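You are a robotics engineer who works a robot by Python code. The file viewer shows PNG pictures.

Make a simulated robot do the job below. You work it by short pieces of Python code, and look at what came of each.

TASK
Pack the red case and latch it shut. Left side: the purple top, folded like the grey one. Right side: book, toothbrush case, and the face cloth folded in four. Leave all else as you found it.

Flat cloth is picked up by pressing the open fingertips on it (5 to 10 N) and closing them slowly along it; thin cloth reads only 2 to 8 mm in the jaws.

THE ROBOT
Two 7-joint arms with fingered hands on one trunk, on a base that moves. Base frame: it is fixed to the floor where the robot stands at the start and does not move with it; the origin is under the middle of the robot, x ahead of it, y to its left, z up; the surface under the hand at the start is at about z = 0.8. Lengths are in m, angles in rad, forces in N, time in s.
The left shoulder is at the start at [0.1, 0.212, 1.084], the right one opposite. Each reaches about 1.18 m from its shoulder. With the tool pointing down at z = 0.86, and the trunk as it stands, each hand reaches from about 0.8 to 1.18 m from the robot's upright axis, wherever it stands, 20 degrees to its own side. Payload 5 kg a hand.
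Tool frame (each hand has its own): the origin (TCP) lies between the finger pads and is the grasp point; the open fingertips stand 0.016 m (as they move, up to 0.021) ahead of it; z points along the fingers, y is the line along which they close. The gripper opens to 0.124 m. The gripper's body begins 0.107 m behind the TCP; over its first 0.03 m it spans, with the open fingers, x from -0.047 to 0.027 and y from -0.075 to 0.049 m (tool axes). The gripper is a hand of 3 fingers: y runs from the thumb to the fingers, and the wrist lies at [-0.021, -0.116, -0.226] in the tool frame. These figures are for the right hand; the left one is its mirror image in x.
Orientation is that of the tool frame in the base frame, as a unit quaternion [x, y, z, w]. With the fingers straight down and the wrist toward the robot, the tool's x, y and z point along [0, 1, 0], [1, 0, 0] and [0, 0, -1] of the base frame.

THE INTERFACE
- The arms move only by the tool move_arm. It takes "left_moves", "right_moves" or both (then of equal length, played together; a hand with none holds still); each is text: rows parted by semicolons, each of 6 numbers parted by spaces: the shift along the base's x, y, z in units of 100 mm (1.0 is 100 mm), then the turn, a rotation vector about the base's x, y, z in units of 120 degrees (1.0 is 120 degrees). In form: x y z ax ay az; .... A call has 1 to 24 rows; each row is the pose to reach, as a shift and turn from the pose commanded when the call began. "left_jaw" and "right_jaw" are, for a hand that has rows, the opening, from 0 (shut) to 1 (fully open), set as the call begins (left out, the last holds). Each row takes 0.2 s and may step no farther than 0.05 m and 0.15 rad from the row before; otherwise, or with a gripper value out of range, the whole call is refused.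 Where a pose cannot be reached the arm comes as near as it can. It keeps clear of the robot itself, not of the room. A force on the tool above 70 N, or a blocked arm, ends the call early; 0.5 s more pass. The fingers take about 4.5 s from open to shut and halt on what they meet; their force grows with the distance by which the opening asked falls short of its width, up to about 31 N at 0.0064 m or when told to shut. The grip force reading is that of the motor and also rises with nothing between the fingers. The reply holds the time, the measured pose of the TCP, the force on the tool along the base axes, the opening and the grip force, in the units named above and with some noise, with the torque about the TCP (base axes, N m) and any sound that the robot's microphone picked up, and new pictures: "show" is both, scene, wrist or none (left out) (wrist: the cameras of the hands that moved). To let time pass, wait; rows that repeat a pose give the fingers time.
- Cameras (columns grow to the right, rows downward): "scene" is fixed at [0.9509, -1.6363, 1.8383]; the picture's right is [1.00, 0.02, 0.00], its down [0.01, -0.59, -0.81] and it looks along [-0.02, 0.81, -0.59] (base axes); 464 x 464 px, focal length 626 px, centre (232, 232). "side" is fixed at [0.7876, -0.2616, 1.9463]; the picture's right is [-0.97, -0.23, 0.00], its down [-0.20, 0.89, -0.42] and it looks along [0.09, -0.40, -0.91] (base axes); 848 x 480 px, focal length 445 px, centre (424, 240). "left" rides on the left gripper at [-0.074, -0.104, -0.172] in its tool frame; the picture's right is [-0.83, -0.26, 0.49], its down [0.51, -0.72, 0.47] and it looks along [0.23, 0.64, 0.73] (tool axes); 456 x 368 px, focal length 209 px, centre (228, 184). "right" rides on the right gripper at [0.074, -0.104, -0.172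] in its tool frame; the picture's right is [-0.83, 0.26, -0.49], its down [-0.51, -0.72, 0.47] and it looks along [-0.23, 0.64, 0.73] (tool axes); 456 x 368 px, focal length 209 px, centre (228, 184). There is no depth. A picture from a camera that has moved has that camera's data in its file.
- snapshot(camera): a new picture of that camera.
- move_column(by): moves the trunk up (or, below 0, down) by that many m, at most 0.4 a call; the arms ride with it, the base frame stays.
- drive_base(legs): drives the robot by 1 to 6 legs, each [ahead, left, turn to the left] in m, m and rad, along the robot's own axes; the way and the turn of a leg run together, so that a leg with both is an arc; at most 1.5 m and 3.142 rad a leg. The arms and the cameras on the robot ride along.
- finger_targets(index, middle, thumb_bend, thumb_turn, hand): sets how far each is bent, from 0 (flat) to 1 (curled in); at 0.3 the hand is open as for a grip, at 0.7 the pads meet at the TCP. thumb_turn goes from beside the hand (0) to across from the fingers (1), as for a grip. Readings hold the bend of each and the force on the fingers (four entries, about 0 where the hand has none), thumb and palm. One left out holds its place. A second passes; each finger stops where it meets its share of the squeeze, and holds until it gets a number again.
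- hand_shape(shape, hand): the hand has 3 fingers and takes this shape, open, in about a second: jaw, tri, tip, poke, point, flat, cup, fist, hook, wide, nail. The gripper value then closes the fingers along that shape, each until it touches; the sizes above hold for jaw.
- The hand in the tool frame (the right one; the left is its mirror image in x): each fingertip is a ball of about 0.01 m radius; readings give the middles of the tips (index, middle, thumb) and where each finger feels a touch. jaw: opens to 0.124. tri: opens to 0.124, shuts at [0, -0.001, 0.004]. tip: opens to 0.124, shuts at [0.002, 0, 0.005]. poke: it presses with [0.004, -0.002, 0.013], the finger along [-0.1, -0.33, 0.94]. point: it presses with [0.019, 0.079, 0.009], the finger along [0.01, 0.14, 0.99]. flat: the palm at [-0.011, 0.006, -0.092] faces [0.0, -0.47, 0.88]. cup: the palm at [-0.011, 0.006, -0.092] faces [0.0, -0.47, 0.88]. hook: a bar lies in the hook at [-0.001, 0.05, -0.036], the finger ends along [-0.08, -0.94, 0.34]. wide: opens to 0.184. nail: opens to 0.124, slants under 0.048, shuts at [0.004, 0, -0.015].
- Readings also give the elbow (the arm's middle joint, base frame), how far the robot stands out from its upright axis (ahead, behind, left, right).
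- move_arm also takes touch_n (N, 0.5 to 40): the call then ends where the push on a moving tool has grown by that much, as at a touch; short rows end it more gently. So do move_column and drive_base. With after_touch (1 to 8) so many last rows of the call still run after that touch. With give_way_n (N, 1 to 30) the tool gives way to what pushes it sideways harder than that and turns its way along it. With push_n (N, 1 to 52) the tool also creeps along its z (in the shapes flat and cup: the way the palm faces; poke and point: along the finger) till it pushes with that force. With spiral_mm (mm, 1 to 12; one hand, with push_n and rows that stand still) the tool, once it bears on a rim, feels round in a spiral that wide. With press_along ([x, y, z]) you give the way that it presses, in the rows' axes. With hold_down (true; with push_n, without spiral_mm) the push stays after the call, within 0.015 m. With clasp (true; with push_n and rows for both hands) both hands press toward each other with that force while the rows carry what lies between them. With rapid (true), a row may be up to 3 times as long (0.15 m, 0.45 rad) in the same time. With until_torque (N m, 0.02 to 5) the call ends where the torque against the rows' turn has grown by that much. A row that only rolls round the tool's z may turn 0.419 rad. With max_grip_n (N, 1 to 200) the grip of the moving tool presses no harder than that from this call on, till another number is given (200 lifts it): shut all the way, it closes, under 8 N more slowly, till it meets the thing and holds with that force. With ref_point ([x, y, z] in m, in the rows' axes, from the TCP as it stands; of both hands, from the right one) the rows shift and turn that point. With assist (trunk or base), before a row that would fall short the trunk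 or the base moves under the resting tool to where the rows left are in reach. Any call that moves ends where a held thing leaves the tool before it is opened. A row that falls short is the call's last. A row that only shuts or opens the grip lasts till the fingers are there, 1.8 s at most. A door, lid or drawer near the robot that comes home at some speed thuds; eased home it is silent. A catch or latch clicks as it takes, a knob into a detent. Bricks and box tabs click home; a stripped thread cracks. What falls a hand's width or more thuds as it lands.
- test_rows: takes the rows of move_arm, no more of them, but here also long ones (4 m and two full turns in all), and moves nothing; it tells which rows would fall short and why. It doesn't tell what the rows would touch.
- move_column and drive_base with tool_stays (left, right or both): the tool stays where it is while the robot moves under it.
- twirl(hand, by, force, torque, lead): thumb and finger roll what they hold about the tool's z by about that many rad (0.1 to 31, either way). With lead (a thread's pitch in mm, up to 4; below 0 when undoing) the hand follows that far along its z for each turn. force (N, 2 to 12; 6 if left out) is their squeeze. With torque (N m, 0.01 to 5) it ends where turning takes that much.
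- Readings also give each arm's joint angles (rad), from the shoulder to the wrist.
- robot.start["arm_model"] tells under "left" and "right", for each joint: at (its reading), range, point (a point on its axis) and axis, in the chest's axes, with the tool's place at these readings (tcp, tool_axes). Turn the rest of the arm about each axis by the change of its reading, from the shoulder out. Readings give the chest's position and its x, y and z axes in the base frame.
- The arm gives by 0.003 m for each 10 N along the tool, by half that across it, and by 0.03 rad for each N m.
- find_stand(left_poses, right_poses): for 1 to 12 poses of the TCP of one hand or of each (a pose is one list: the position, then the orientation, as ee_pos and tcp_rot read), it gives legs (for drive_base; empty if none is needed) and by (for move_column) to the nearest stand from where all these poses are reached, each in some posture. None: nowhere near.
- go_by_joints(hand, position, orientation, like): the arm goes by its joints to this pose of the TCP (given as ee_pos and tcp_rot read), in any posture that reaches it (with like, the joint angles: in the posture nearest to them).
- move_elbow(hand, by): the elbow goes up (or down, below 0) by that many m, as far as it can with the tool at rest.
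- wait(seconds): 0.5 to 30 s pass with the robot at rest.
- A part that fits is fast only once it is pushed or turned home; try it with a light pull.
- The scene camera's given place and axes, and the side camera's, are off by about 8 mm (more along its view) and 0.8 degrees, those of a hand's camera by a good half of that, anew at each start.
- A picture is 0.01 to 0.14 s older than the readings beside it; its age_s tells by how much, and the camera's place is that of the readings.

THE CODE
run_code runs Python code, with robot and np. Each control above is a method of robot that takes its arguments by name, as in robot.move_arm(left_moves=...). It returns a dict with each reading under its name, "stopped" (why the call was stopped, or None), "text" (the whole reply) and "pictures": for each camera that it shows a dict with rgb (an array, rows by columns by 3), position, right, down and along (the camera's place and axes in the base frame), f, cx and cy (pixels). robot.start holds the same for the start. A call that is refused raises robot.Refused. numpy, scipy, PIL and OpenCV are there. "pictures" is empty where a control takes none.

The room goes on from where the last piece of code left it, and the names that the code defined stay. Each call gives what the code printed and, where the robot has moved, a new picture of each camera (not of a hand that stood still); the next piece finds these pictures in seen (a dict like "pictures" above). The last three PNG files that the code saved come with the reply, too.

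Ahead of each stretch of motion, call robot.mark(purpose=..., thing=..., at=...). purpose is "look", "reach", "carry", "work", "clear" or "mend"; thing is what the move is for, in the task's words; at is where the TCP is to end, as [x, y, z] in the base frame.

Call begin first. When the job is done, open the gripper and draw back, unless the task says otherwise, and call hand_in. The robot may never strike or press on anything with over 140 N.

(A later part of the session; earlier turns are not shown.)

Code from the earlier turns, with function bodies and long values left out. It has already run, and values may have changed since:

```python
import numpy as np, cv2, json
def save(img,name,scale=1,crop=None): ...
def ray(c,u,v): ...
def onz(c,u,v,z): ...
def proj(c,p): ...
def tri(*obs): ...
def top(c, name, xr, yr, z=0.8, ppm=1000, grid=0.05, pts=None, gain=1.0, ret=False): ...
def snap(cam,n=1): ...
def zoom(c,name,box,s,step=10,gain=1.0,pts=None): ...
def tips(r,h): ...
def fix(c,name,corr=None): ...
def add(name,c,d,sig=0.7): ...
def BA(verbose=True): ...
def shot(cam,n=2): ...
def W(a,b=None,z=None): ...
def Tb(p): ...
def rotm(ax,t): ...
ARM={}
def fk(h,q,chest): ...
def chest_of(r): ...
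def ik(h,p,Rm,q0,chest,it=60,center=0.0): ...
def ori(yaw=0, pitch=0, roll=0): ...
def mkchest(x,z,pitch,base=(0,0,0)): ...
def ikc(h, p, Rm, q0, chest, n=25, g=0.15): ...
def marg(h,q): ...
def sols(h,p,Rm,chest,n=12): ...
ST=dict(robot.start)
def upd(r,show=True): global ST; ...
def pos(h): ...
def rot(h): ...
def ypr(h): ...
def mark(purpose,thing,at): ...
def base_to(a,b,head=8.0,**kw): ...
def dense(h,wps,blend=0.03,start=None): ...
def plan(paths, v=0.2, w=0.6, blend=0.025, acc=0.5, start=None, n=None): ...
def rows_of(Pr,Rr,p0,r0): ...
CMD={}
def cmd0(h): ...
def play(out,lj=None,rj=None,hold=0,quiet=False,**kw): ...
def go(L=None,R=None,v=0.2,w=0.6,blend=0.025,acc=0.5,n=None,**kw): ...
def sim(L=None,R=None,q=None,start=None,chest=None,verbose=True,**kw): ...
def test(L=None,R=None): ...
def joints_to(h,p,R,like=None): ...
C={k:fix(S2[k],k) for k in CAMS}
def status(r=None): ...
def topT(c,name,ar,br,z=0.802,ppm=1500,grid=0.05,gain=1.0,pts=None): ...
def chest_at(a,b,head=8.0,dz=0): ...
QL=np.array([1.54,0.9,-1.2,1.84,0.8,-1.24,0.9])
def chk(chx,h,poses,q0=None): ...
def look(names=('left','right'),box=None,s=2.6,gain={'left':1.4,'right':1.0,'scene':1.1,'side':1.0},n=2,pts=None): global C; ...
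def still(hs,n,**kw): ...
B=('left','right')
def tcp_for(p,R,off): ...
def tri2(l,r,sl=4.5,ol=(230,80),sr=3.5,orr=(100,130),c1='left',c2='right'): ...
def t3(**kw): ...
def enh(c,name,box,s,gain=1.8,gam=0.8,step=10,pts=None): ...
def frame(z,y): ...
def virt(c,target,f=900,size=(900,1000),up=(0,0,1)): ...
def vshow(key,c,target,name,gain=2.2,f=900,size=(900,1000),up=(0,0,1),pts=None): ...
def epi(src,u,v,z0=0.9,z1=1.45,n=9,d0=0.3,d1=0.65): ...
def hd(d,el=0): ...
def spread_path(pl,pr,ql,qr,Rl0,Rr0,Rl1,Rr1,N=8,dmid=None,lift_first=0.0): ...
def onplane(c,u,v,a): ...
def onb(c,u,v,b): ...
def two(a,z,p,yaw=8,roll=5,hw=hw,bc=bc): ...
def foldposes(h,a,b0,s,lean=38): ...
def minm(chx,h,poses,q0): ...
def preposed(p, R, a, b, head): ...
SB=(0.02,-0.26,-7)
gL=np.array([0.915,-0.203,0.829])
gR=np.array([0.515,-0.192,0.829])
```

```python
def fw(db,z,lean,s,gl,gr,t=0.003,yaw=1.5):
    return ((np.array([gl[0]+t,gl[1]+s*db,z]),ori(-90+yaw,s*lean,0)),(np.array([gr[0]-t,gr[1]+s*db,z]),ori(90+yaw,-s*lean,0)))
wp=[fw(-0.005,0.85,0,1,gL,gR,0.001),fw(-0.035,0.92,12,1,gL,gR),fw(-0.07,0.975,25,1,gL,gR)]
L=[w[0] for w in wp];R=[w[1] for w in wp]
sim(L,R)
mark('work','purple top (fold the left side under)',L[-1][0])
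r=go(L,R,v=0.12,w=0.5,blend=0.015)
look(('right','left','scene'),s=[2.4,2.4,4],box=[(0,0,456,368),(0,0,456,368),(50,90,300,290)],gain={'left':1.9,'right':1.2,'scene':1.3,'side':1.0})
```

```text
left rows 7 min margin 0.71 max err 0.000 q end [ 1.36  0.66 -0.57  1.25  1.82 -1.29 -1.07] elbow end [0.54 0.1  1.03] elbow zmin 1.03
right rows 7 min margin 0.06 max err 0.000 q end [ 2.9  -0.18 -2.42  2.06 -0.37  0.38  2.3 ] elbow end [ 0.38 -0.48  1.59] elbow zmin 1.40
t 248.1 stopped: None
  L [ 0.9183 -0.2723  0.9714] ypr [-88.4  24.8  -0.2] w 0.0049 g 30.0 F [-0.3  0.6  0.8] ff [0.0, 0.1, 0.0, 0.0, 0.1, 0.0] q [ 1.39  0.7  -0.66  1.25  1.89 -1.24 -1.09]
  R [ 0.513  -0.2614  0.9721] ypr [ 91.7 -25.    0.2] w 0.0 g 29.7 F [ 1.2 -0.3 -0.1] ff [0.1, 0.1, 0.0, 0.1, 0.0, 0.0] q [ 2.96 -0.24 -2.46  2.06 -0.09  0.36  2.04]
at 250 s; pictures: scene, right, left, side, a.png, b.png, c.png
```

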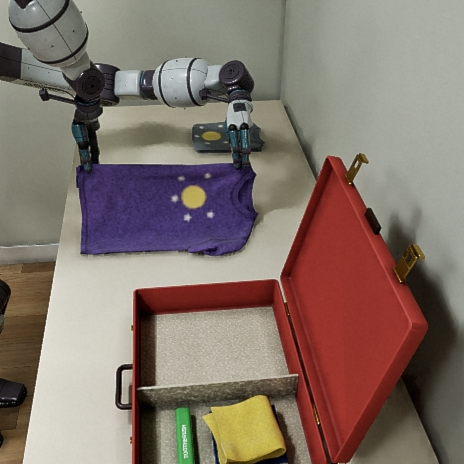

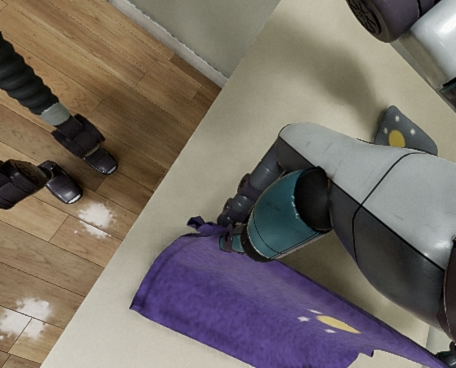

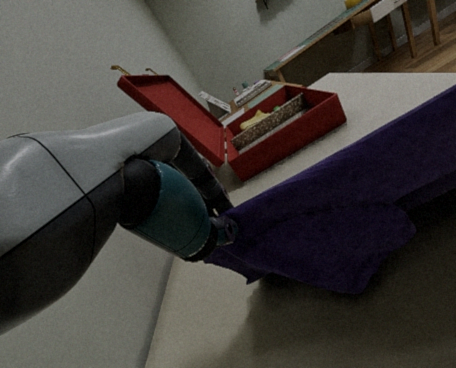

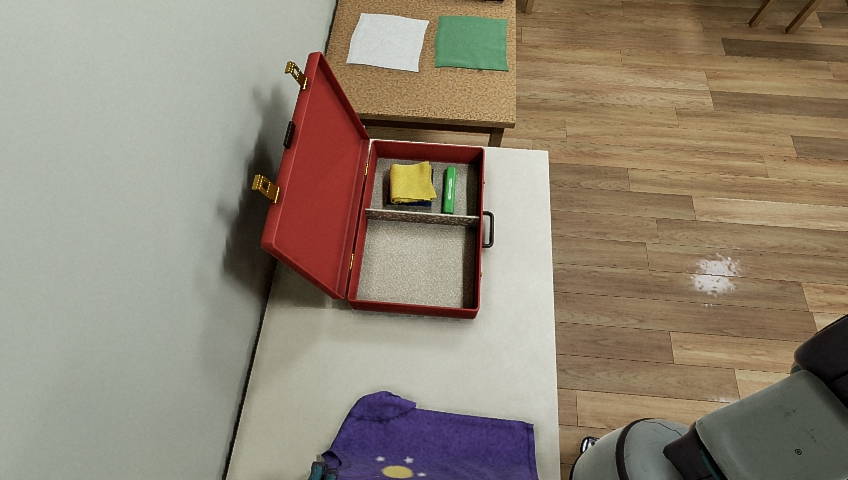

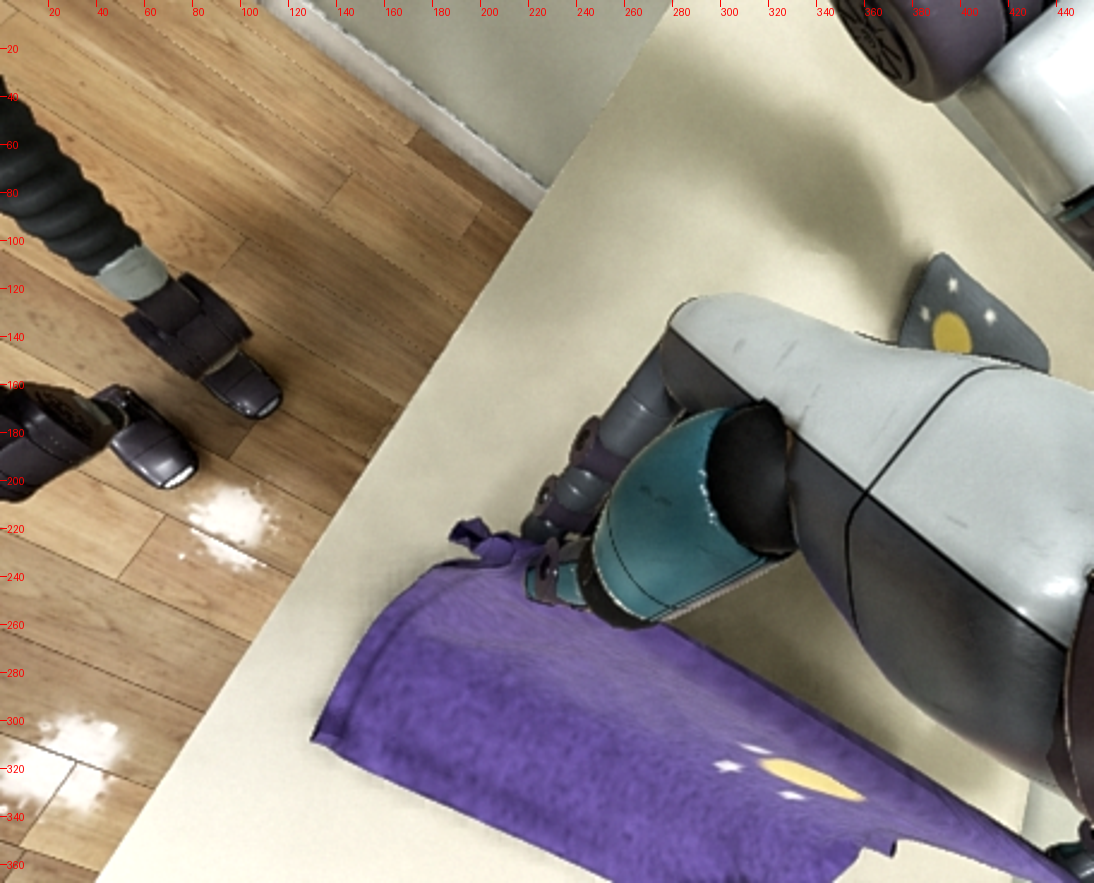

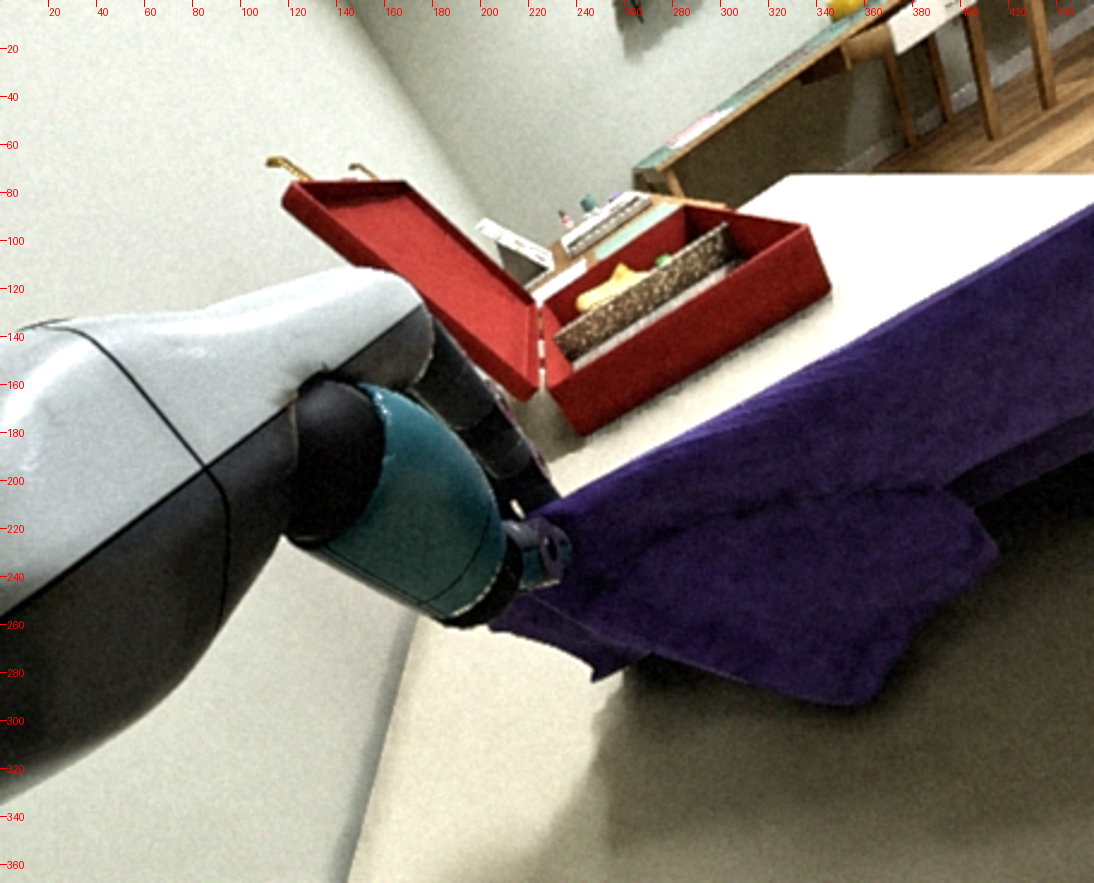

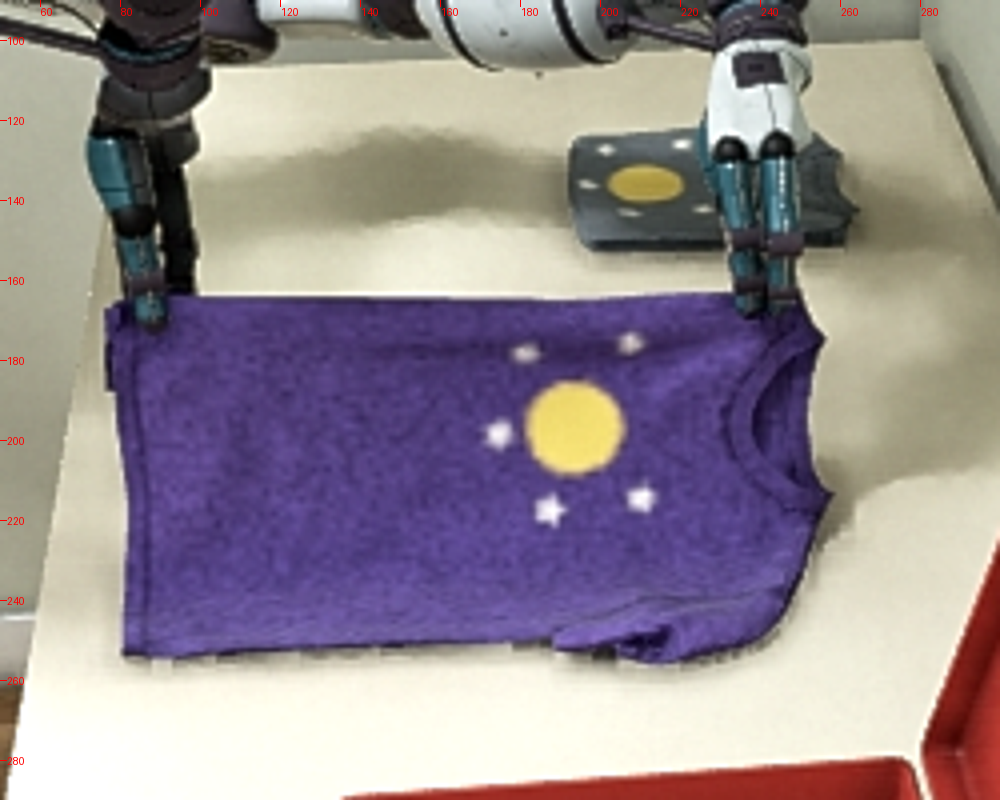

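```python
C['left']=shot('left',8)
vshow('lv',C['left'],W(0.78,-0.27,0.90),'a.png',gain=4.0,f=520,size=(1100,800))
print([onb(C['left'],u,v,b) for u,v in((355,294),(414,230),(393,203),(270,273)) for b in(-0.27,-0.30)])
wp=[fw(-0.05,0.925,35,1,gL,gR),fw(0.0,0.865,38,1,gL,gR),fw(0.045,0.832,38,1,gL,gR)]
L=[w[0] for w in wp];R=[w[1] for w in wp]
sim(L,R);test(L,R)
```

```text
[array([ 0.845, -0.27 ,  0.787]), array([ 0.845, -0.3  ,  0.734]), array([ 0.762, -0.27 ,  0.854]), array([ 0.747, -0.3  ,  0.813]), array([ 0.772, -0.27 ,  0.9  ]), array([ 0.759, -0.3  ,  0.868]), array([ 0.914, -0.27 ,  0.881]), array([ 0.927, -0.3  ,  0.845])]
left rows 7 min margin 0.56 max err 0.000 q end [ 1.14  0.61 -0.28  0.94  1.95 -1.45 -1.52] elbow end [0.49 0.1  0.96] elbow zmin 0.96
right rows 7 min margin 0.05 max err 0.024 q end [ 2.42 -0.35 -2.25  1.71 -1.09  0.75  2.95] elbow end [ 0.5  -0.42  1.4 ] elbow zmin 1.40
right hand would fall short: row 3 (row 3: joint 2, 7 at its end (1 is at the shoulder); short by 0.011 m and 0.017 rad; another posture of the arm reaches the last pose; with assist the robot looks for a place from which the rows are in reach)
left fingertips at the last pose, as now bent (base frame): [[0.927, -0.043, 0.835], [0.948, -0.037, 0.835], [0.929, -0.024, 0.826]]
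right fingertips at the last pose, as now bent (base frame): [[0.518, -0.076, 0.826], [0.542, -0.072, 0.828], [0.53, -0.089, 0.837]]
at 253 s; pictures: scene, side, a.png
```

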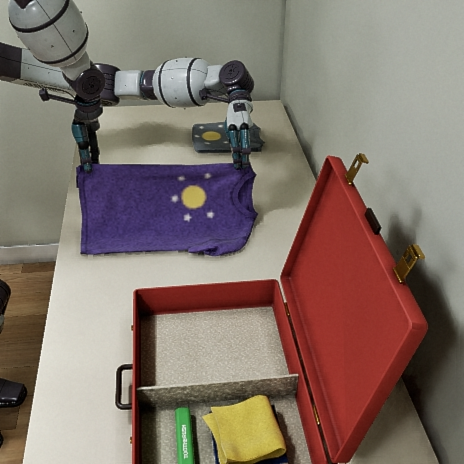

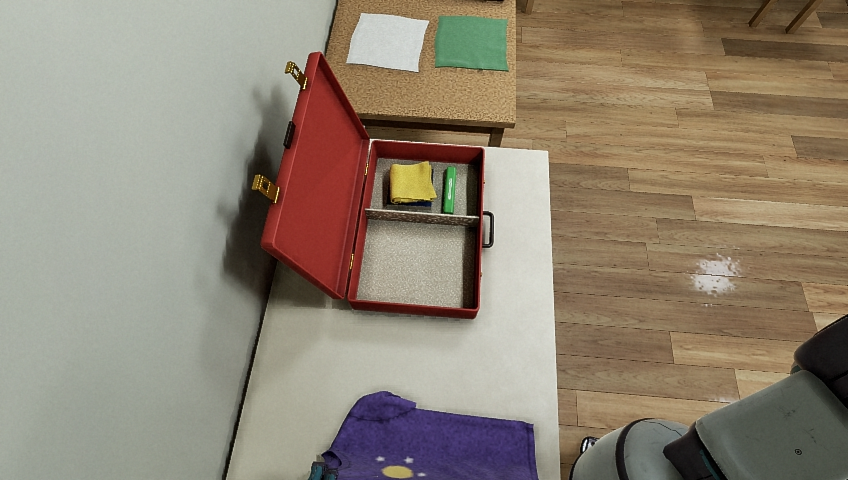

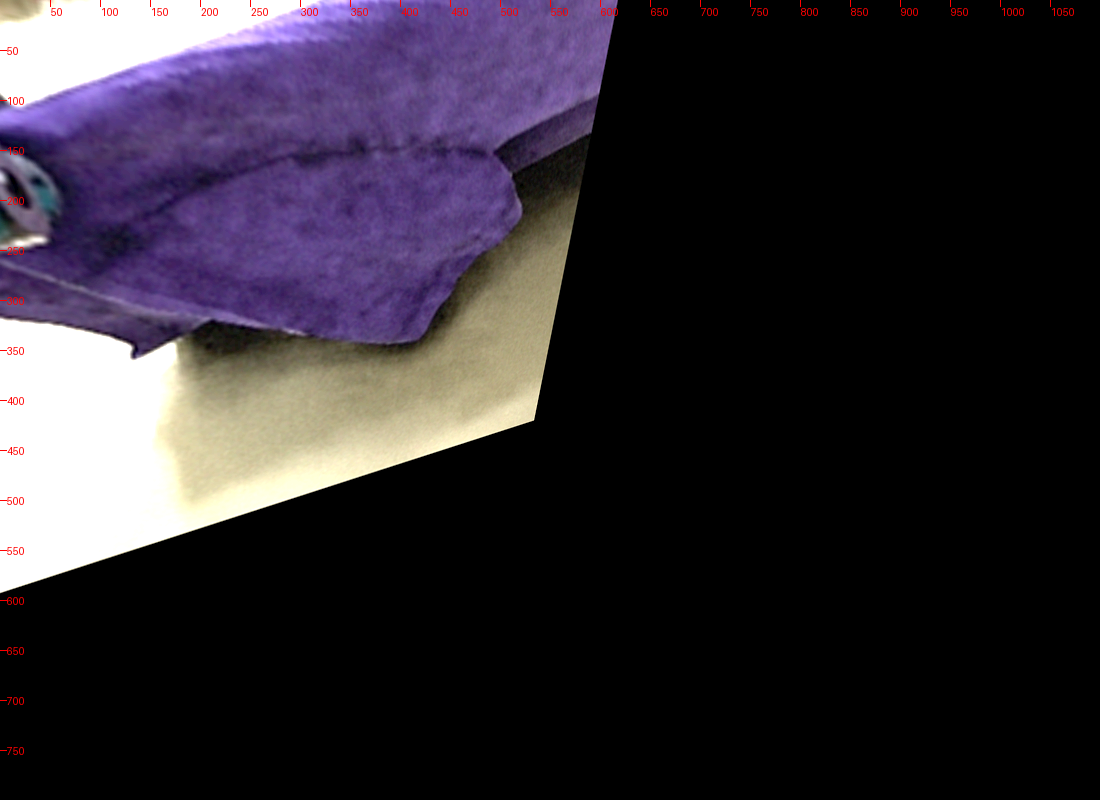

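```python
print(ARM['right']['rng'].round(2))
def selfmotion(h,q,ch,sgn,n=40,g=0.1):
    p,Rm,_,_=fk(h,q,ch);out=[];prev=None
    for k in range(n):
        pp,RR,pts,axs=fk(h,q,ch);J=np.vstack([np.cross(axs,pp-pts).T,axs.T]);nv=np.linalg.svd(J)[2][-1]
        if prev is None:
            dz=fk(h,q+1e-3*nv,ch)[2][3][2]-pts[3][2];nv=nv*np.sign(dz)*sgn
        elif nv@prev<0: nv=-nv
        prev=nv;q2,e=ik(h,p,Rm,q+g*nv,ch,it=20)
        if e>2e-3 or np.linalg.norm(q2-q)<0.2*g: break
        q=q2;out.append((q.copy(),Tb(fk(h,q,ch)[2][3])))
    return out
ch=chest_of(ST);q0=np.array(ST['right_joint angles'])
sm=selfmotion('right',q0,ch,-1,45)
wp=[fw(-0.045,0.925,33,1,gL,gR),fw(0.02,0.865,35,1,gL,gR),fw(0.085,0.832,35,1,gL,gR)]
L=[w[0] for w in wp];R=[w[1] for w in wp]
for q,el in sm[::4]:
    print(q.round(2),el.round(2),end=' -> ');sim(R=R,q={'right':q})
```

```text
[[-1.15  2.97]
 [-0.4   2.57]
 [-2.57  2.57]
 [ 0.03  2.51]
 [-2.86  2.86]
 [-2.01  2.01]
 [-3.    3.  ]]
[ 2.92 -0.2  -2.43  2.06 -0.29  0.37  2.22] [ 0.38 -0.47  1.59] -> right rows 8 min margin 0.05 max err 0.028 q end [ 2.36 -0.35 -2.2   1.65 -1.13  0.79  2.95] elbow end [ 0.51 -0.42  1.37] elbow zmin 1.37
[ 2.85 -0.12 -2.37  2.06 -0.58  0.42  2.47] [ 0.4  -0.5   1.58] -> right rows 8 min margin 0.05 max err 0.028 q end [ 2.36 -0.35 -2.2   1.65 -1.13  0.79  2.95] elbow end [ 0.51 -0.42  1.37] elbow zmin 1.37
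[ 2.76 -0.04 -2.29  2.06 -0.86  0.51  2.7 ] [ 0.42 -0.55  1.55] -> right rows 8 min margin 0.05 max err 0.028 q end [ 2.36 -0.35 -2.2   1.65 -1.13  0.79  2.95] elbow end [ 0.51 -0.42  1.37] elbow zmin 1.37
[ 2.63  0.07 -2.18  2.06 -1.1   0.66  2.88] [ 0.44 -0.6   1.5 ] -> right rows 8 min margin 0.05 max err 0.028 q end [ 2.36 -0.35 -2.2   1.65 -1.13  0.79  2.95] elbow end [ 0.51 -0.42  1.37] elbow zmin 1.37
at 253 s; pictures: none, as the robot has not moved
```

```python
import io,contextlib
def simq(h,path,q=None,chest=None,start=None):
    out=plan({h:path},start=start);ch=chest_of(ST) if chest is None else chest;Pr,Rr=out[h]
    qq=np.array(ST[h+'_joint angles']) if q is None else q;ms=[];es=[]
    for i in range(len(Pr)):
        qq,e=ikc(h,W(Pr[i]),Rr[i].as_matrix(),qq,ch,n=1,g=0.08);ms.append(marg(h,qq));es.append(e)
    return min(ms[1:]),max(es),qq,Tb(fk(h,qq,ch)[2][3])
for lean in(25,35):
  for yw in(91,76):
    for rl in(-15,0,15):
        path=[(np.array([gR[0]-0.003,gR[1]+db,z]),ori(91+(yw-91)*k,-(25+(lean-25)*k),rl*k)) for db,z,k in((-0.045,0.925,0.6),(0.02,0.865,1),(0.085,0.832,1))]
        m,e,q,el=simq('right',path);print(lean,yw,rl,'m %.2f e %.3f'%(m,e),q.round(2),el.round(2))
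```

```text
25 91 -15 m 0.05 e 0.127 [ 2.92 -0.35 -2.34  2.07 -0.94  0.08  2.95] [ 0.38 -0.39  1.57]
25 91 0 m 0.05 e 0.013 [ 2.46 -0.35 -2.28  1.75 -1.05  0.49  2.95] [ 0.49 -0.42  1.41]
25 91 15 m 0.07 e 0.000 [ 2.35 -0.33 -2.27  1.6  -0.7   0.69  2.63] [ 0.51 -0.43  1.37]
25 76 -15 m 0.05 e 0.137 [ 2.92 -0.35 -2.37  2.05 -0.7   0.09  2.95] [ 0.39 -0.39  1.57]
25 76 0 m 0.04 e 0.041 [ 2.52 -0.35 -2.35  1.75 -0.8   0.4   2.95] [ 0.48 -0.42  1.43]
25 76 15 m 0.07 e 0.000 [ 2.41 -0.33 -2.32  1.65 -0.63  0.55  2.82] [ 0.5  -0.43  1.39]
35 91 -15 m 0.05 e 0.144 [ 2.92 -0.35 -2.3   2.04 -0.92  0.24  2.95] [ 0.38 -0.39  1.58]
35 91 0 m 0.05 e 0.029 [ 2.36 -0.35 -2.2   1.65 -1.12  0.78  2.95] [ 0.51 -0.42  1.37]
35 91 15 m 0.07 e 0.000 [ 2.22 -0.33 -2.14  1.52 -0.99  0.99  2.83] [ 0.52 -0.43  1.31]
35 76 -15 m 0.05 e 0.156 [ 2.92 -0.35 -2.34  2.02 -0.69  0.24  2.95] [ 0.38 -0.39  1.57]
35 76 0 m 0.05 e 0.058 [ 2.44 -0.35 -2.29  1.65 -0.85  0.65  2.95] [ 0.5  -0.42  1.4 ]
35 76 15 m 0.05 e 0.003 [ 2.32 -0.35 -2.25  1.54 -0.8   0.82  2.95] [ 0.51 -0.42  1.35]
at 253 s; pictures: none, as the robot has not moved
```

```python
def shift_q(h,a,b,head,q=None,N=8):
    x,y,th=ST['robot x, y, heading'];p0=Tb(np.array([x,y,0]));q=np.array(ST[h+'_joint angles']) if q is None else q;m=9
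    for t in np.linspace(0,1,N+1)[1:]:
        ch=chest_at(p0[0]+(a-p0[0])*t,p0[1]+(b-p0[1])*t,np.degrees(th)+(head-np.degrees(th))*t)
        q,e=ikc(h,W(pos(h)),rot(h).as_matrix(),q,ch,n=1,g=0.05);m=min(m,marg(h,q) if e<2e-3 else -e)
    return q,ch,m
for a,b,hdg in((0.035,-0.27,8),(0.035,-0.17,-7),(0.035,-0.12,-7),(0.035,-0.17,0),(0.05,-0.19,5),(0.035,-0.12,0)):
    o=[]
    for h,i in(('left',0),('right',1)):
        q,ch,m0=shift_q(h,a,b,hdg)
        wp=[fw(-0.045,0.925,31,1,gL,gR),fw(0.02,0.865,33,1,gL,gR),fw(0.085,0.832,33,1,gL,gR)]
        m,e,q2,el=simq(h,[w[i] for w in wp],q=q,chest=ch);o.append('%s m0 %.2f m %.2f e %.3f %s'%(h,m0,m,e,q2.round(2)))
    ms=[minm(ch,h,foldposes(h,aa,-0.32,-1),QL) for h,aa in(('left',0.92),('right',0.525))]
    print(a,b,hdg,*o,np.round(ms,2),sep=' | ')
```

```text
0.035 | -0.27 | 8 | left m0 0.70 m 0.51 e 0.000 [ 1.42  0.37 -0.57  0.66  1.89 -1.5  -1.61] | right m0 0.06 m 0.05 e 0.007 [ 2.61 -0.35 -2.49  1.84 -0.82  0.4   2.95] | [0.3  0.27]
0.035 | -0.17 | -7 | left m0 0.74 m 0.65 e 0.000 [ 1.15  0.58 -0.35  1.04  1.86 -1.36 -1.42] | right m0 0.06 m 0.05 e 0.003 [ 2.57 -0.35 -2.39  1.87 -1.04  0.47  2.95] | [0.53 0.42]
0.035 | -0.12 | -7 | left m0 0.76 m 0.70 e 0.000 [ 1.16  0.53 -0.37  1.06  1.83 -1.31 -1.38] | right m0 0.06 m 0.05 e 0.000 [ 2.6  -0.3  -2.45  1.94 -1.09  0.42  2.95] | [0.36 0.45]
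0.035 | -0.17 | 0 | left m0 0.74 m 0.63 e 0.000 [ 1.27  0.45 -0.46  0.93  1.84 -1.37 -1.46] | right m0 0.06 m 0.05 e 0.000 [ 2.64 -0.34 -2.5   1.94 -0.95  0.35  2.95] | [0.26 0.36]
0.05 | -0.19 | 5 | left m0 0.74 m 0.62 e 0.000 [ 1.3   0.4  -0.53  0.91  1.85 -1.38 -1.47] | right m0 0.06 m 0.05 e 0.015 [ 2.64 -0.3  -2.52  1.97 -0.9   0.35  2.95] | [0.22 0.27]
0.035 | -0.12 | 0 | left m0 0.74 m 0.68 e 0.000 [ 1.27  0.39 -0.46  0.95  1.79 -1.33 -1.42] | right m0 0.06 m 0.05 e 0.009 [ 2.6  -0.21 -2.52  1.99 -1.06  0.39  2.95] | [-0.02  0.38]
at 253 s; pictures: none, as the robot has not moved
```

```python
def fw2(db,z,lean,s,gl,gr,t=0.003,yaw=1.5,rl=0,rr=0):
    return ((np.array([gl[0]+t,gl[1]+s*db,z]),ori(-90+yaw,s*lean,rl)),(np.array([gr[0]-t,gr[1]+s*db,z]),ori(90+yaw,-s*lean,rr)))
wp=[fw2(-0.03,0.935,30,1,gL,gR,rr=9),fw2(0.035,0.87,33,1,gL,gR,rr=15),fw2(0.085,0.833,33,1,gL,gR,rr=17)]
L=[w[0] for w in wp];R=[w[1] for w in wp]
sim(L,R);test(L,R)
```

```text
left rows 8 min margin 0.53 max err 0.000 q end [ 1.15  0.66 -0.3   0.95  1.91 -1.47 -1.51] elbow end [0.49 0.12 0.98] elbow zmin 0.97
right rows 8 min margin 0.06 max err 0.000 q end [ 2.23 -0.33 -2.16  1.51 -0.91  0.96  2.76] elbow end [ 0.52 -0.43  1.32] elbow zmin 1.32
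every row is in reach
left fingertips at the last pose, as now bent (base frame): [[0.922, -0.004, 0.835], [0.942, 0.002, 0.835], [0.924, 0.016, 0.828]]
right fingertips at the last pose, as now bent (base frame): [[0.511, -0.036, 0.83], [0.535, -0.032, 0.824], [0.525, -0.049, 0.836]]
at 253 s; pictures: scene, side
```

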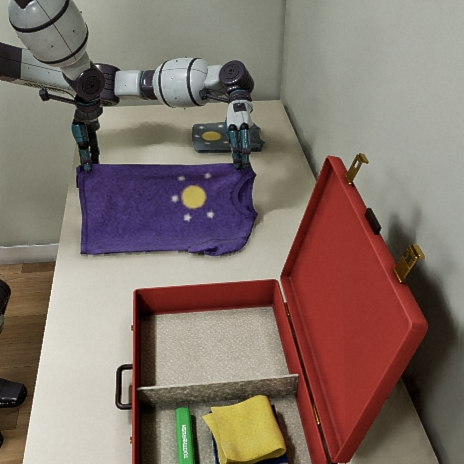

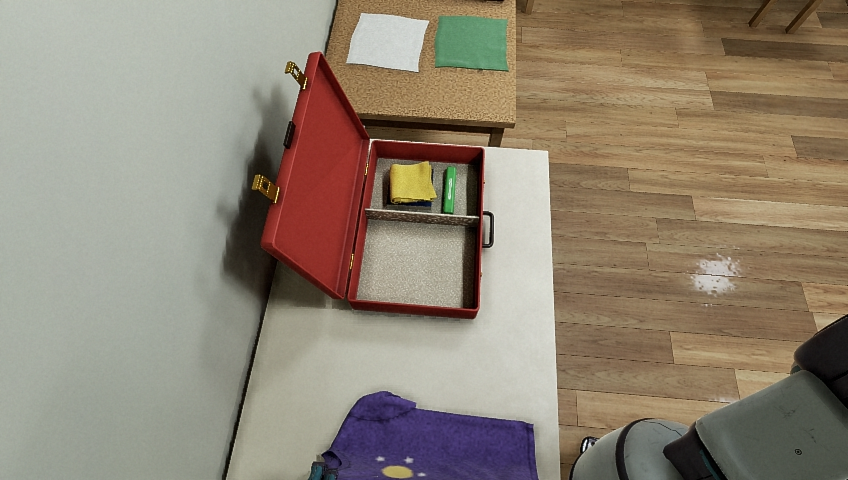

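```python
wp[-1]=fw2(0.085,0.835,33,1,gL,gR,rr=17)
L=[w[0] for w in wp];R=[w[1] for w in wp]
mark('work','purple top (fold the left side under)',L[-1][0])
r=go(L,R,v=0.11,w=0.5,blend=0.015)
look(('right','left'),s=[2.4,2.4],gain={'left':2.4,'right':1.2,'scene':1.3,'side':1.0})
C['scene']=shot('scene',3)
topT(C['scene'],'c.png',(0.42,1.1),(-0.55,0.15),z=0.808,ppm=1400,gain=1.3)
```

```text
t 255.8 stopped: None
  L [ 0.9177 -0.1181  0.8347] ypr [-88.6  33.    0.1] w 0.0046 g 30.3 F [-0.6  0.2 -0.3] ff [0.0, 0.0, 0.0, 0.0, 0.0, 0.0] q [ 1.2   0.74 -0.51  0.94  2.09 -1.39 -1.56]
  R [ 0.5112 -0.1076  0.8354] ypr [ 91.1 -33.1  17. ] w 0.0 g 29.9 F [ 1.6 -0.5  1.3] ff [0.1, 0.0, 0.1, 0.1, 0.1, 0.0] q [ 2.34 -0.4  -2.27  1.51 -0.7   0.86  2.65]
at 257 s; pictures: scene, right, left, side, a.png, b.png, c.png
```

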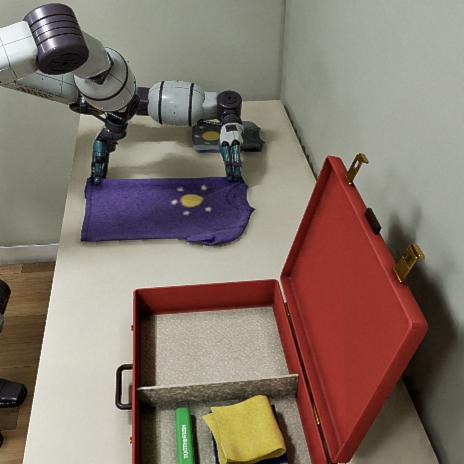

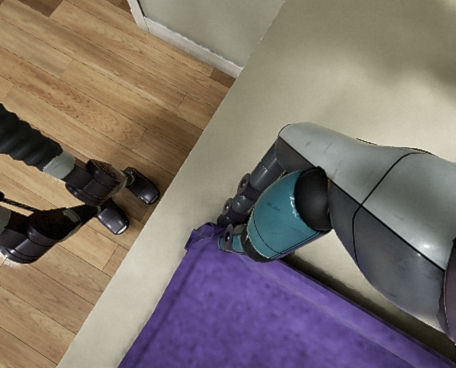

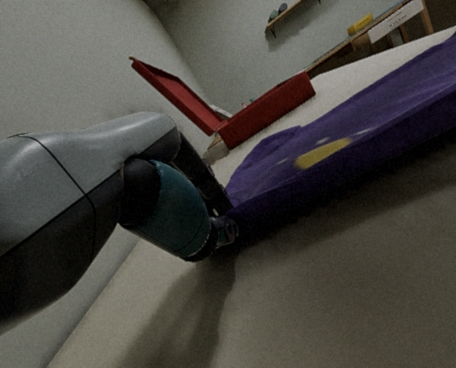

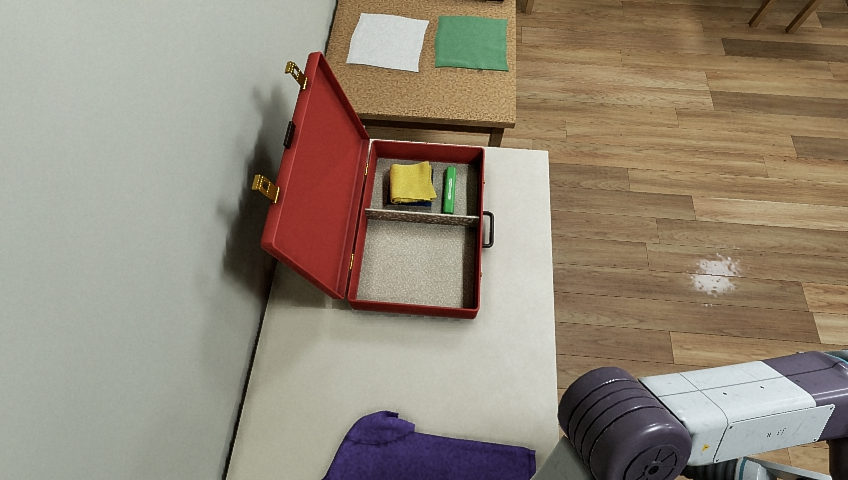

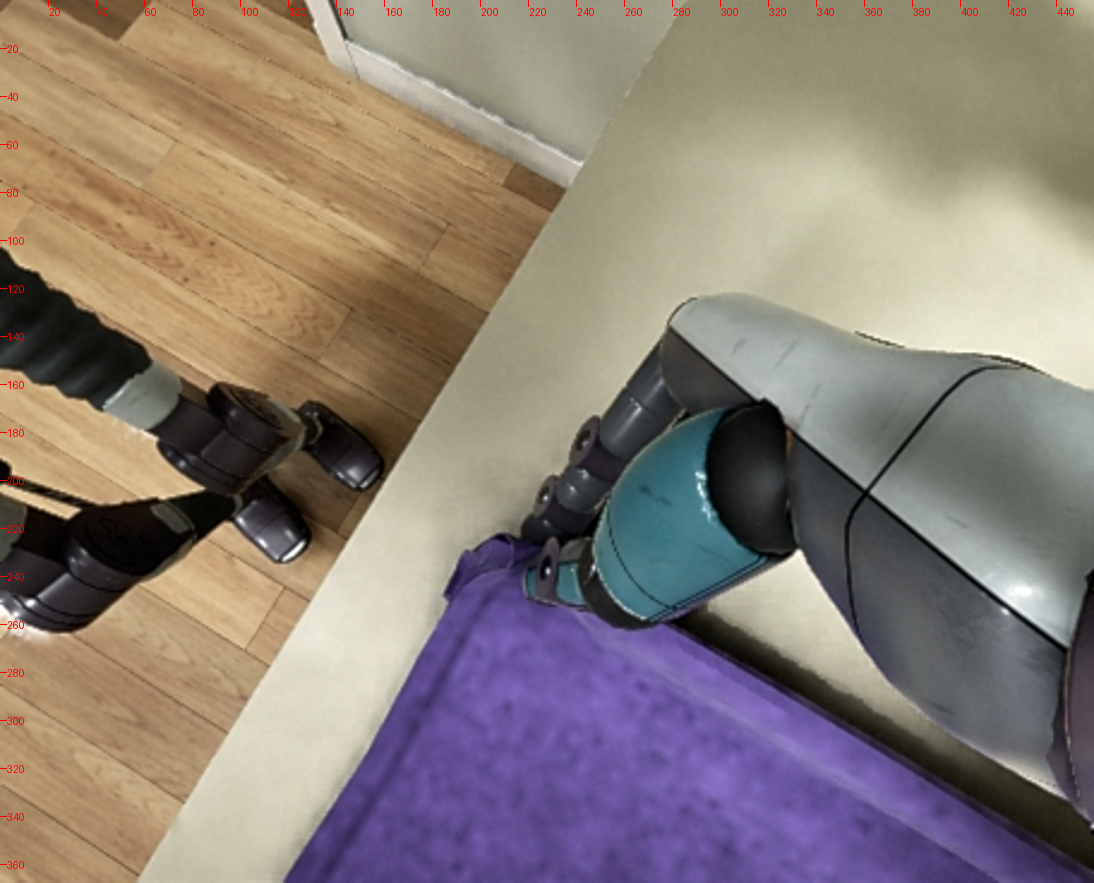

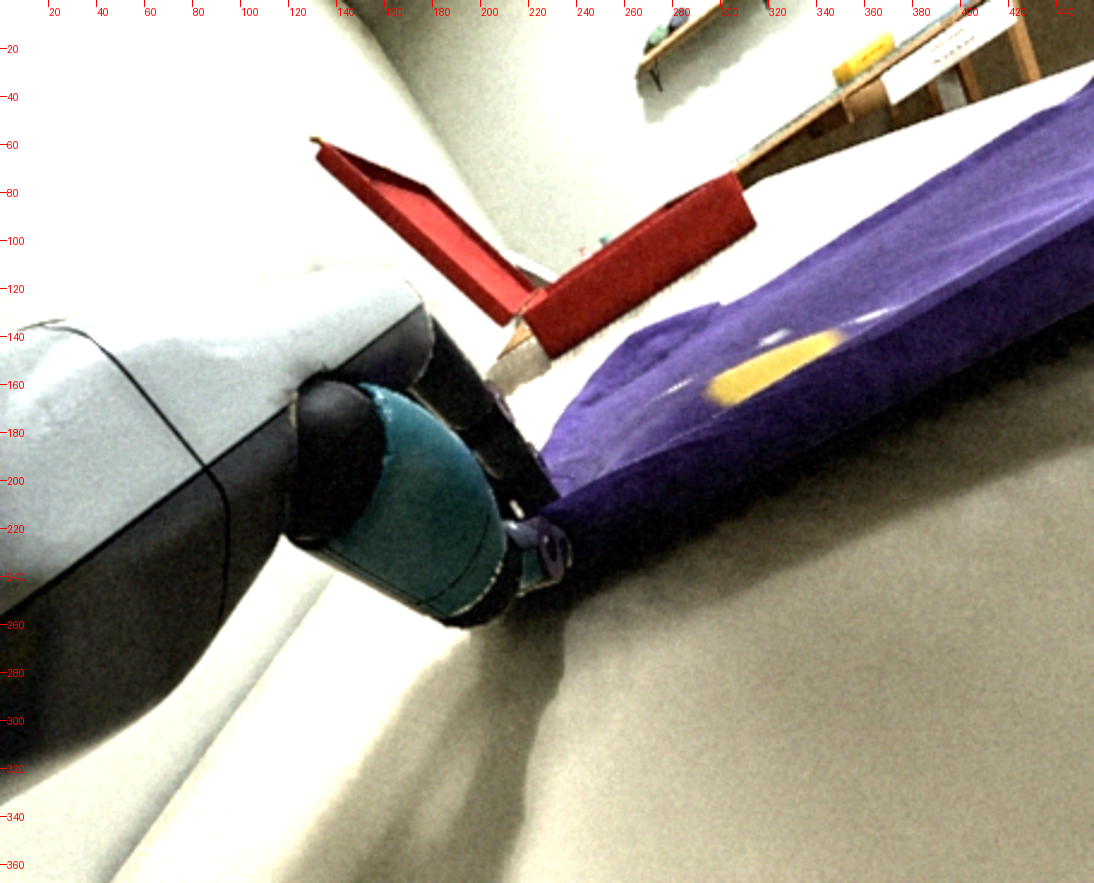

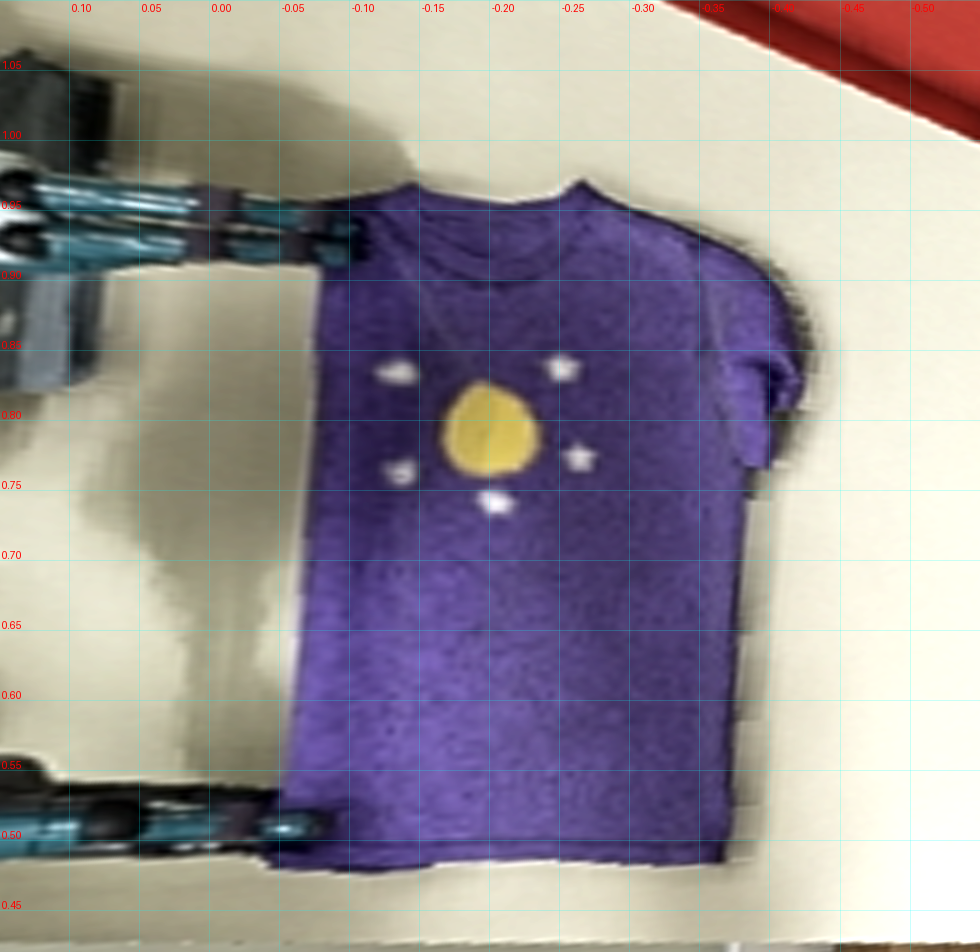

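```python
gL2=np.array([0.915,-0.301,0.829]);gR2=np.array([0.515,-0.288,0.829])
def back(h,d):
    return (pos(h)-Tb(rot(h).apply([0,0,d])),rot(h))
L=[back('left',0.04),(np.array([0.917,-0.13,0.91]),ori(-88.5,20,0)),(gL2+[0,0,0.06],ori(-88.5,1.5,0)),(gL2,ori(-88.5,1.5,0))]
R=[(back('right',0.04)[0]+[0,-0.008,0],rot('right')),(np.array([0.515,-0.135,0.91]),ori(91.5,-18,8)),(gR2+[0,0,0.06],ori(91.5,1.5,0)),(gR2,ori(91.5,1.5,0))]
wp=[fw2(-0.035,0.92,12,-1,gL2,gR2),fw2(-0.08,0.975,25,-1,gL2,gR2),fw2(-0.04,0.92,30,-1,gL2,gR2),fw2(0.04,0.835,33,-1,gL2,gR2)]
L2=[w[0] for w in wp];R2=[w[1] for w in wp]
q=sim(L,R);sim(L+L2,R+R2);test(L+L2,R+R2)
```

```text
left rows 12 min margin 0.56 max err 0.000 q end [ 1.48  0.63 -1.    1.16  1.63 -1.18 -0.99] elbow end [0.56 0.07 1.06] elbow zmin 1.00
right rows 12 min margin 0.05 max err 0.000 q end [ 1.81  0.55 -1.8   2.05 -1.63  0.73  2.71] elbow end [ 0.39 -0.82  1.15] elbow zmin 1.15
left rows 21 min margin 0.56 max err 0.000 q end [ 1.78  0.38 -1.45  0.96  1.41 -1.41 -0.71] elbow end [ 0.62 -0.06  1.14] elbow zmin 1.00
right rows 21 min margin 0.06 max err 0.000 q end [ 1.34  0.78 -1.38  1.96 -0.98  0.72  1.83] elbow end [ 0.24 -0.87  1.02] elbow zmin 1.02
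every row is in reach
left fingertips at the last pose, as now bent (base frame): [[0.953, -0.22, 0.822], [0.972, -0.214, 0.825], [0.954, -0.204, 0.837]]
right fingertips at the last pose, as now bent (base frame): [[0.542, -0.249, 0.833], [0.567, -0.248, 0.834], [0.554, -0.263, 0.823]]
at 261 s; pictures: scene, side
```

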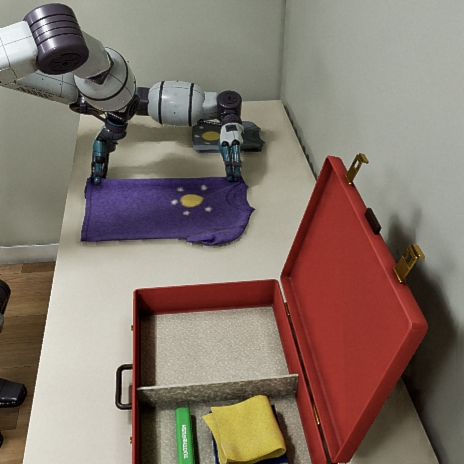

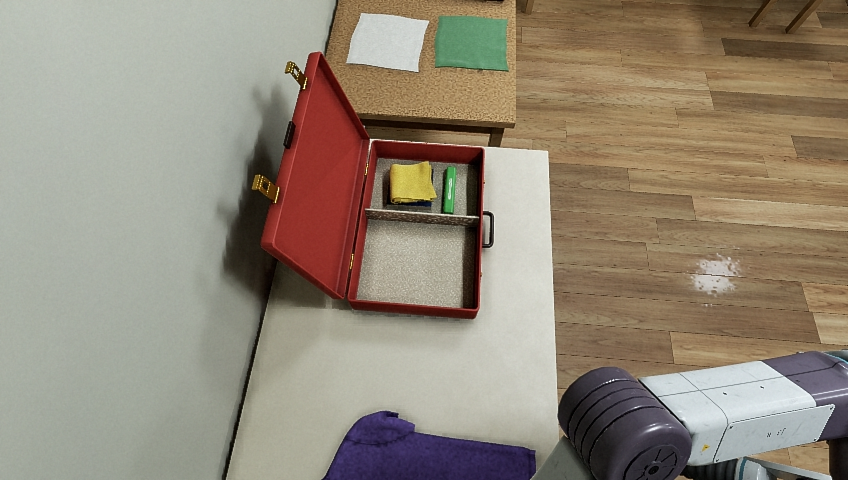

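```python
mark('clear','purple top (left fold)',L[0][0])
r=still(B,5,left_jaw=0.33,right_jaw=0.33)
mark('reach','purple top (right fold line)',L[2][0])
r=go(L[:3],R[:3],v=0.15,w=0.55,blend=0.015)
look(('right','left'),s=[2.4,2.4],gain={'left':2.0,'right':1.2,'scene':1.3,'side':1.0})
C['scene']=shot('scene',3)
topT(C['scene'],'c.png',(0.42,1.1),(-0.55,0.15),z=0.808,ppm=1400,gain=1.3)
```

```text
t 263.1 stopped: None
  > left_mean force: [0.6, -0.47, 1.9]
  > left_touch: [-, -, [-0.0049, -0.0348, 0.0166]]
  > right_mean force: [1.31, -0.22, 1.4]
  L [ 0.9178 -0.1181  0.8357] ypr [-88.6  33.    0.1] w 0.0421 g 0.0 F [ 0.7 -1.1  4.1] ff [0.1, 0.1, 0.0, 0.0, 4.0, 0.0] q [ 1.2   0.74 -0.51  0.94  2.09 -1.39 -1.55]
  R [ 0.5113 -0.1074  0.8352] ypr [ 91.1 -33.   17. ] w 0.0413 g 0.1 F [ 1.3 -0.4  1.3] ff [0.0, 0.1, 0.0, 0.1, 0.0, 0.0] q [ 2.34 -0.4  -2.27  1.51 -0.7   0.86  2.65]
t 266.1 stopped: None
  L [ 0.9151 -0.3008  0.8882] ypr [-88.5   1.4   0.1] w 0.0421 g 0.0 F [ 0.2  0.3 -0.3] ff [0.0, 0.1, 0.0, 0.1, 0.0, 0.1] q [ 1.49  0.62 -0.88  1.22  1.56 -1.3  -0.91]
  R [ 0.5141 -0.2881  0.8889] ypr [91.6  1.6  0.2] w 0.0413 g 0.1 F [ 0.7 -0.3  0.4] ff [0.0, 0.0, 0.0, 0.0, 0.0, 0.0] q [ 2.23  0.45 -2.12  2.11 -1.31  0.44  2.66]
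at 266 s; pictures: scene, right, left, side, a.png, b.png, c.png
```

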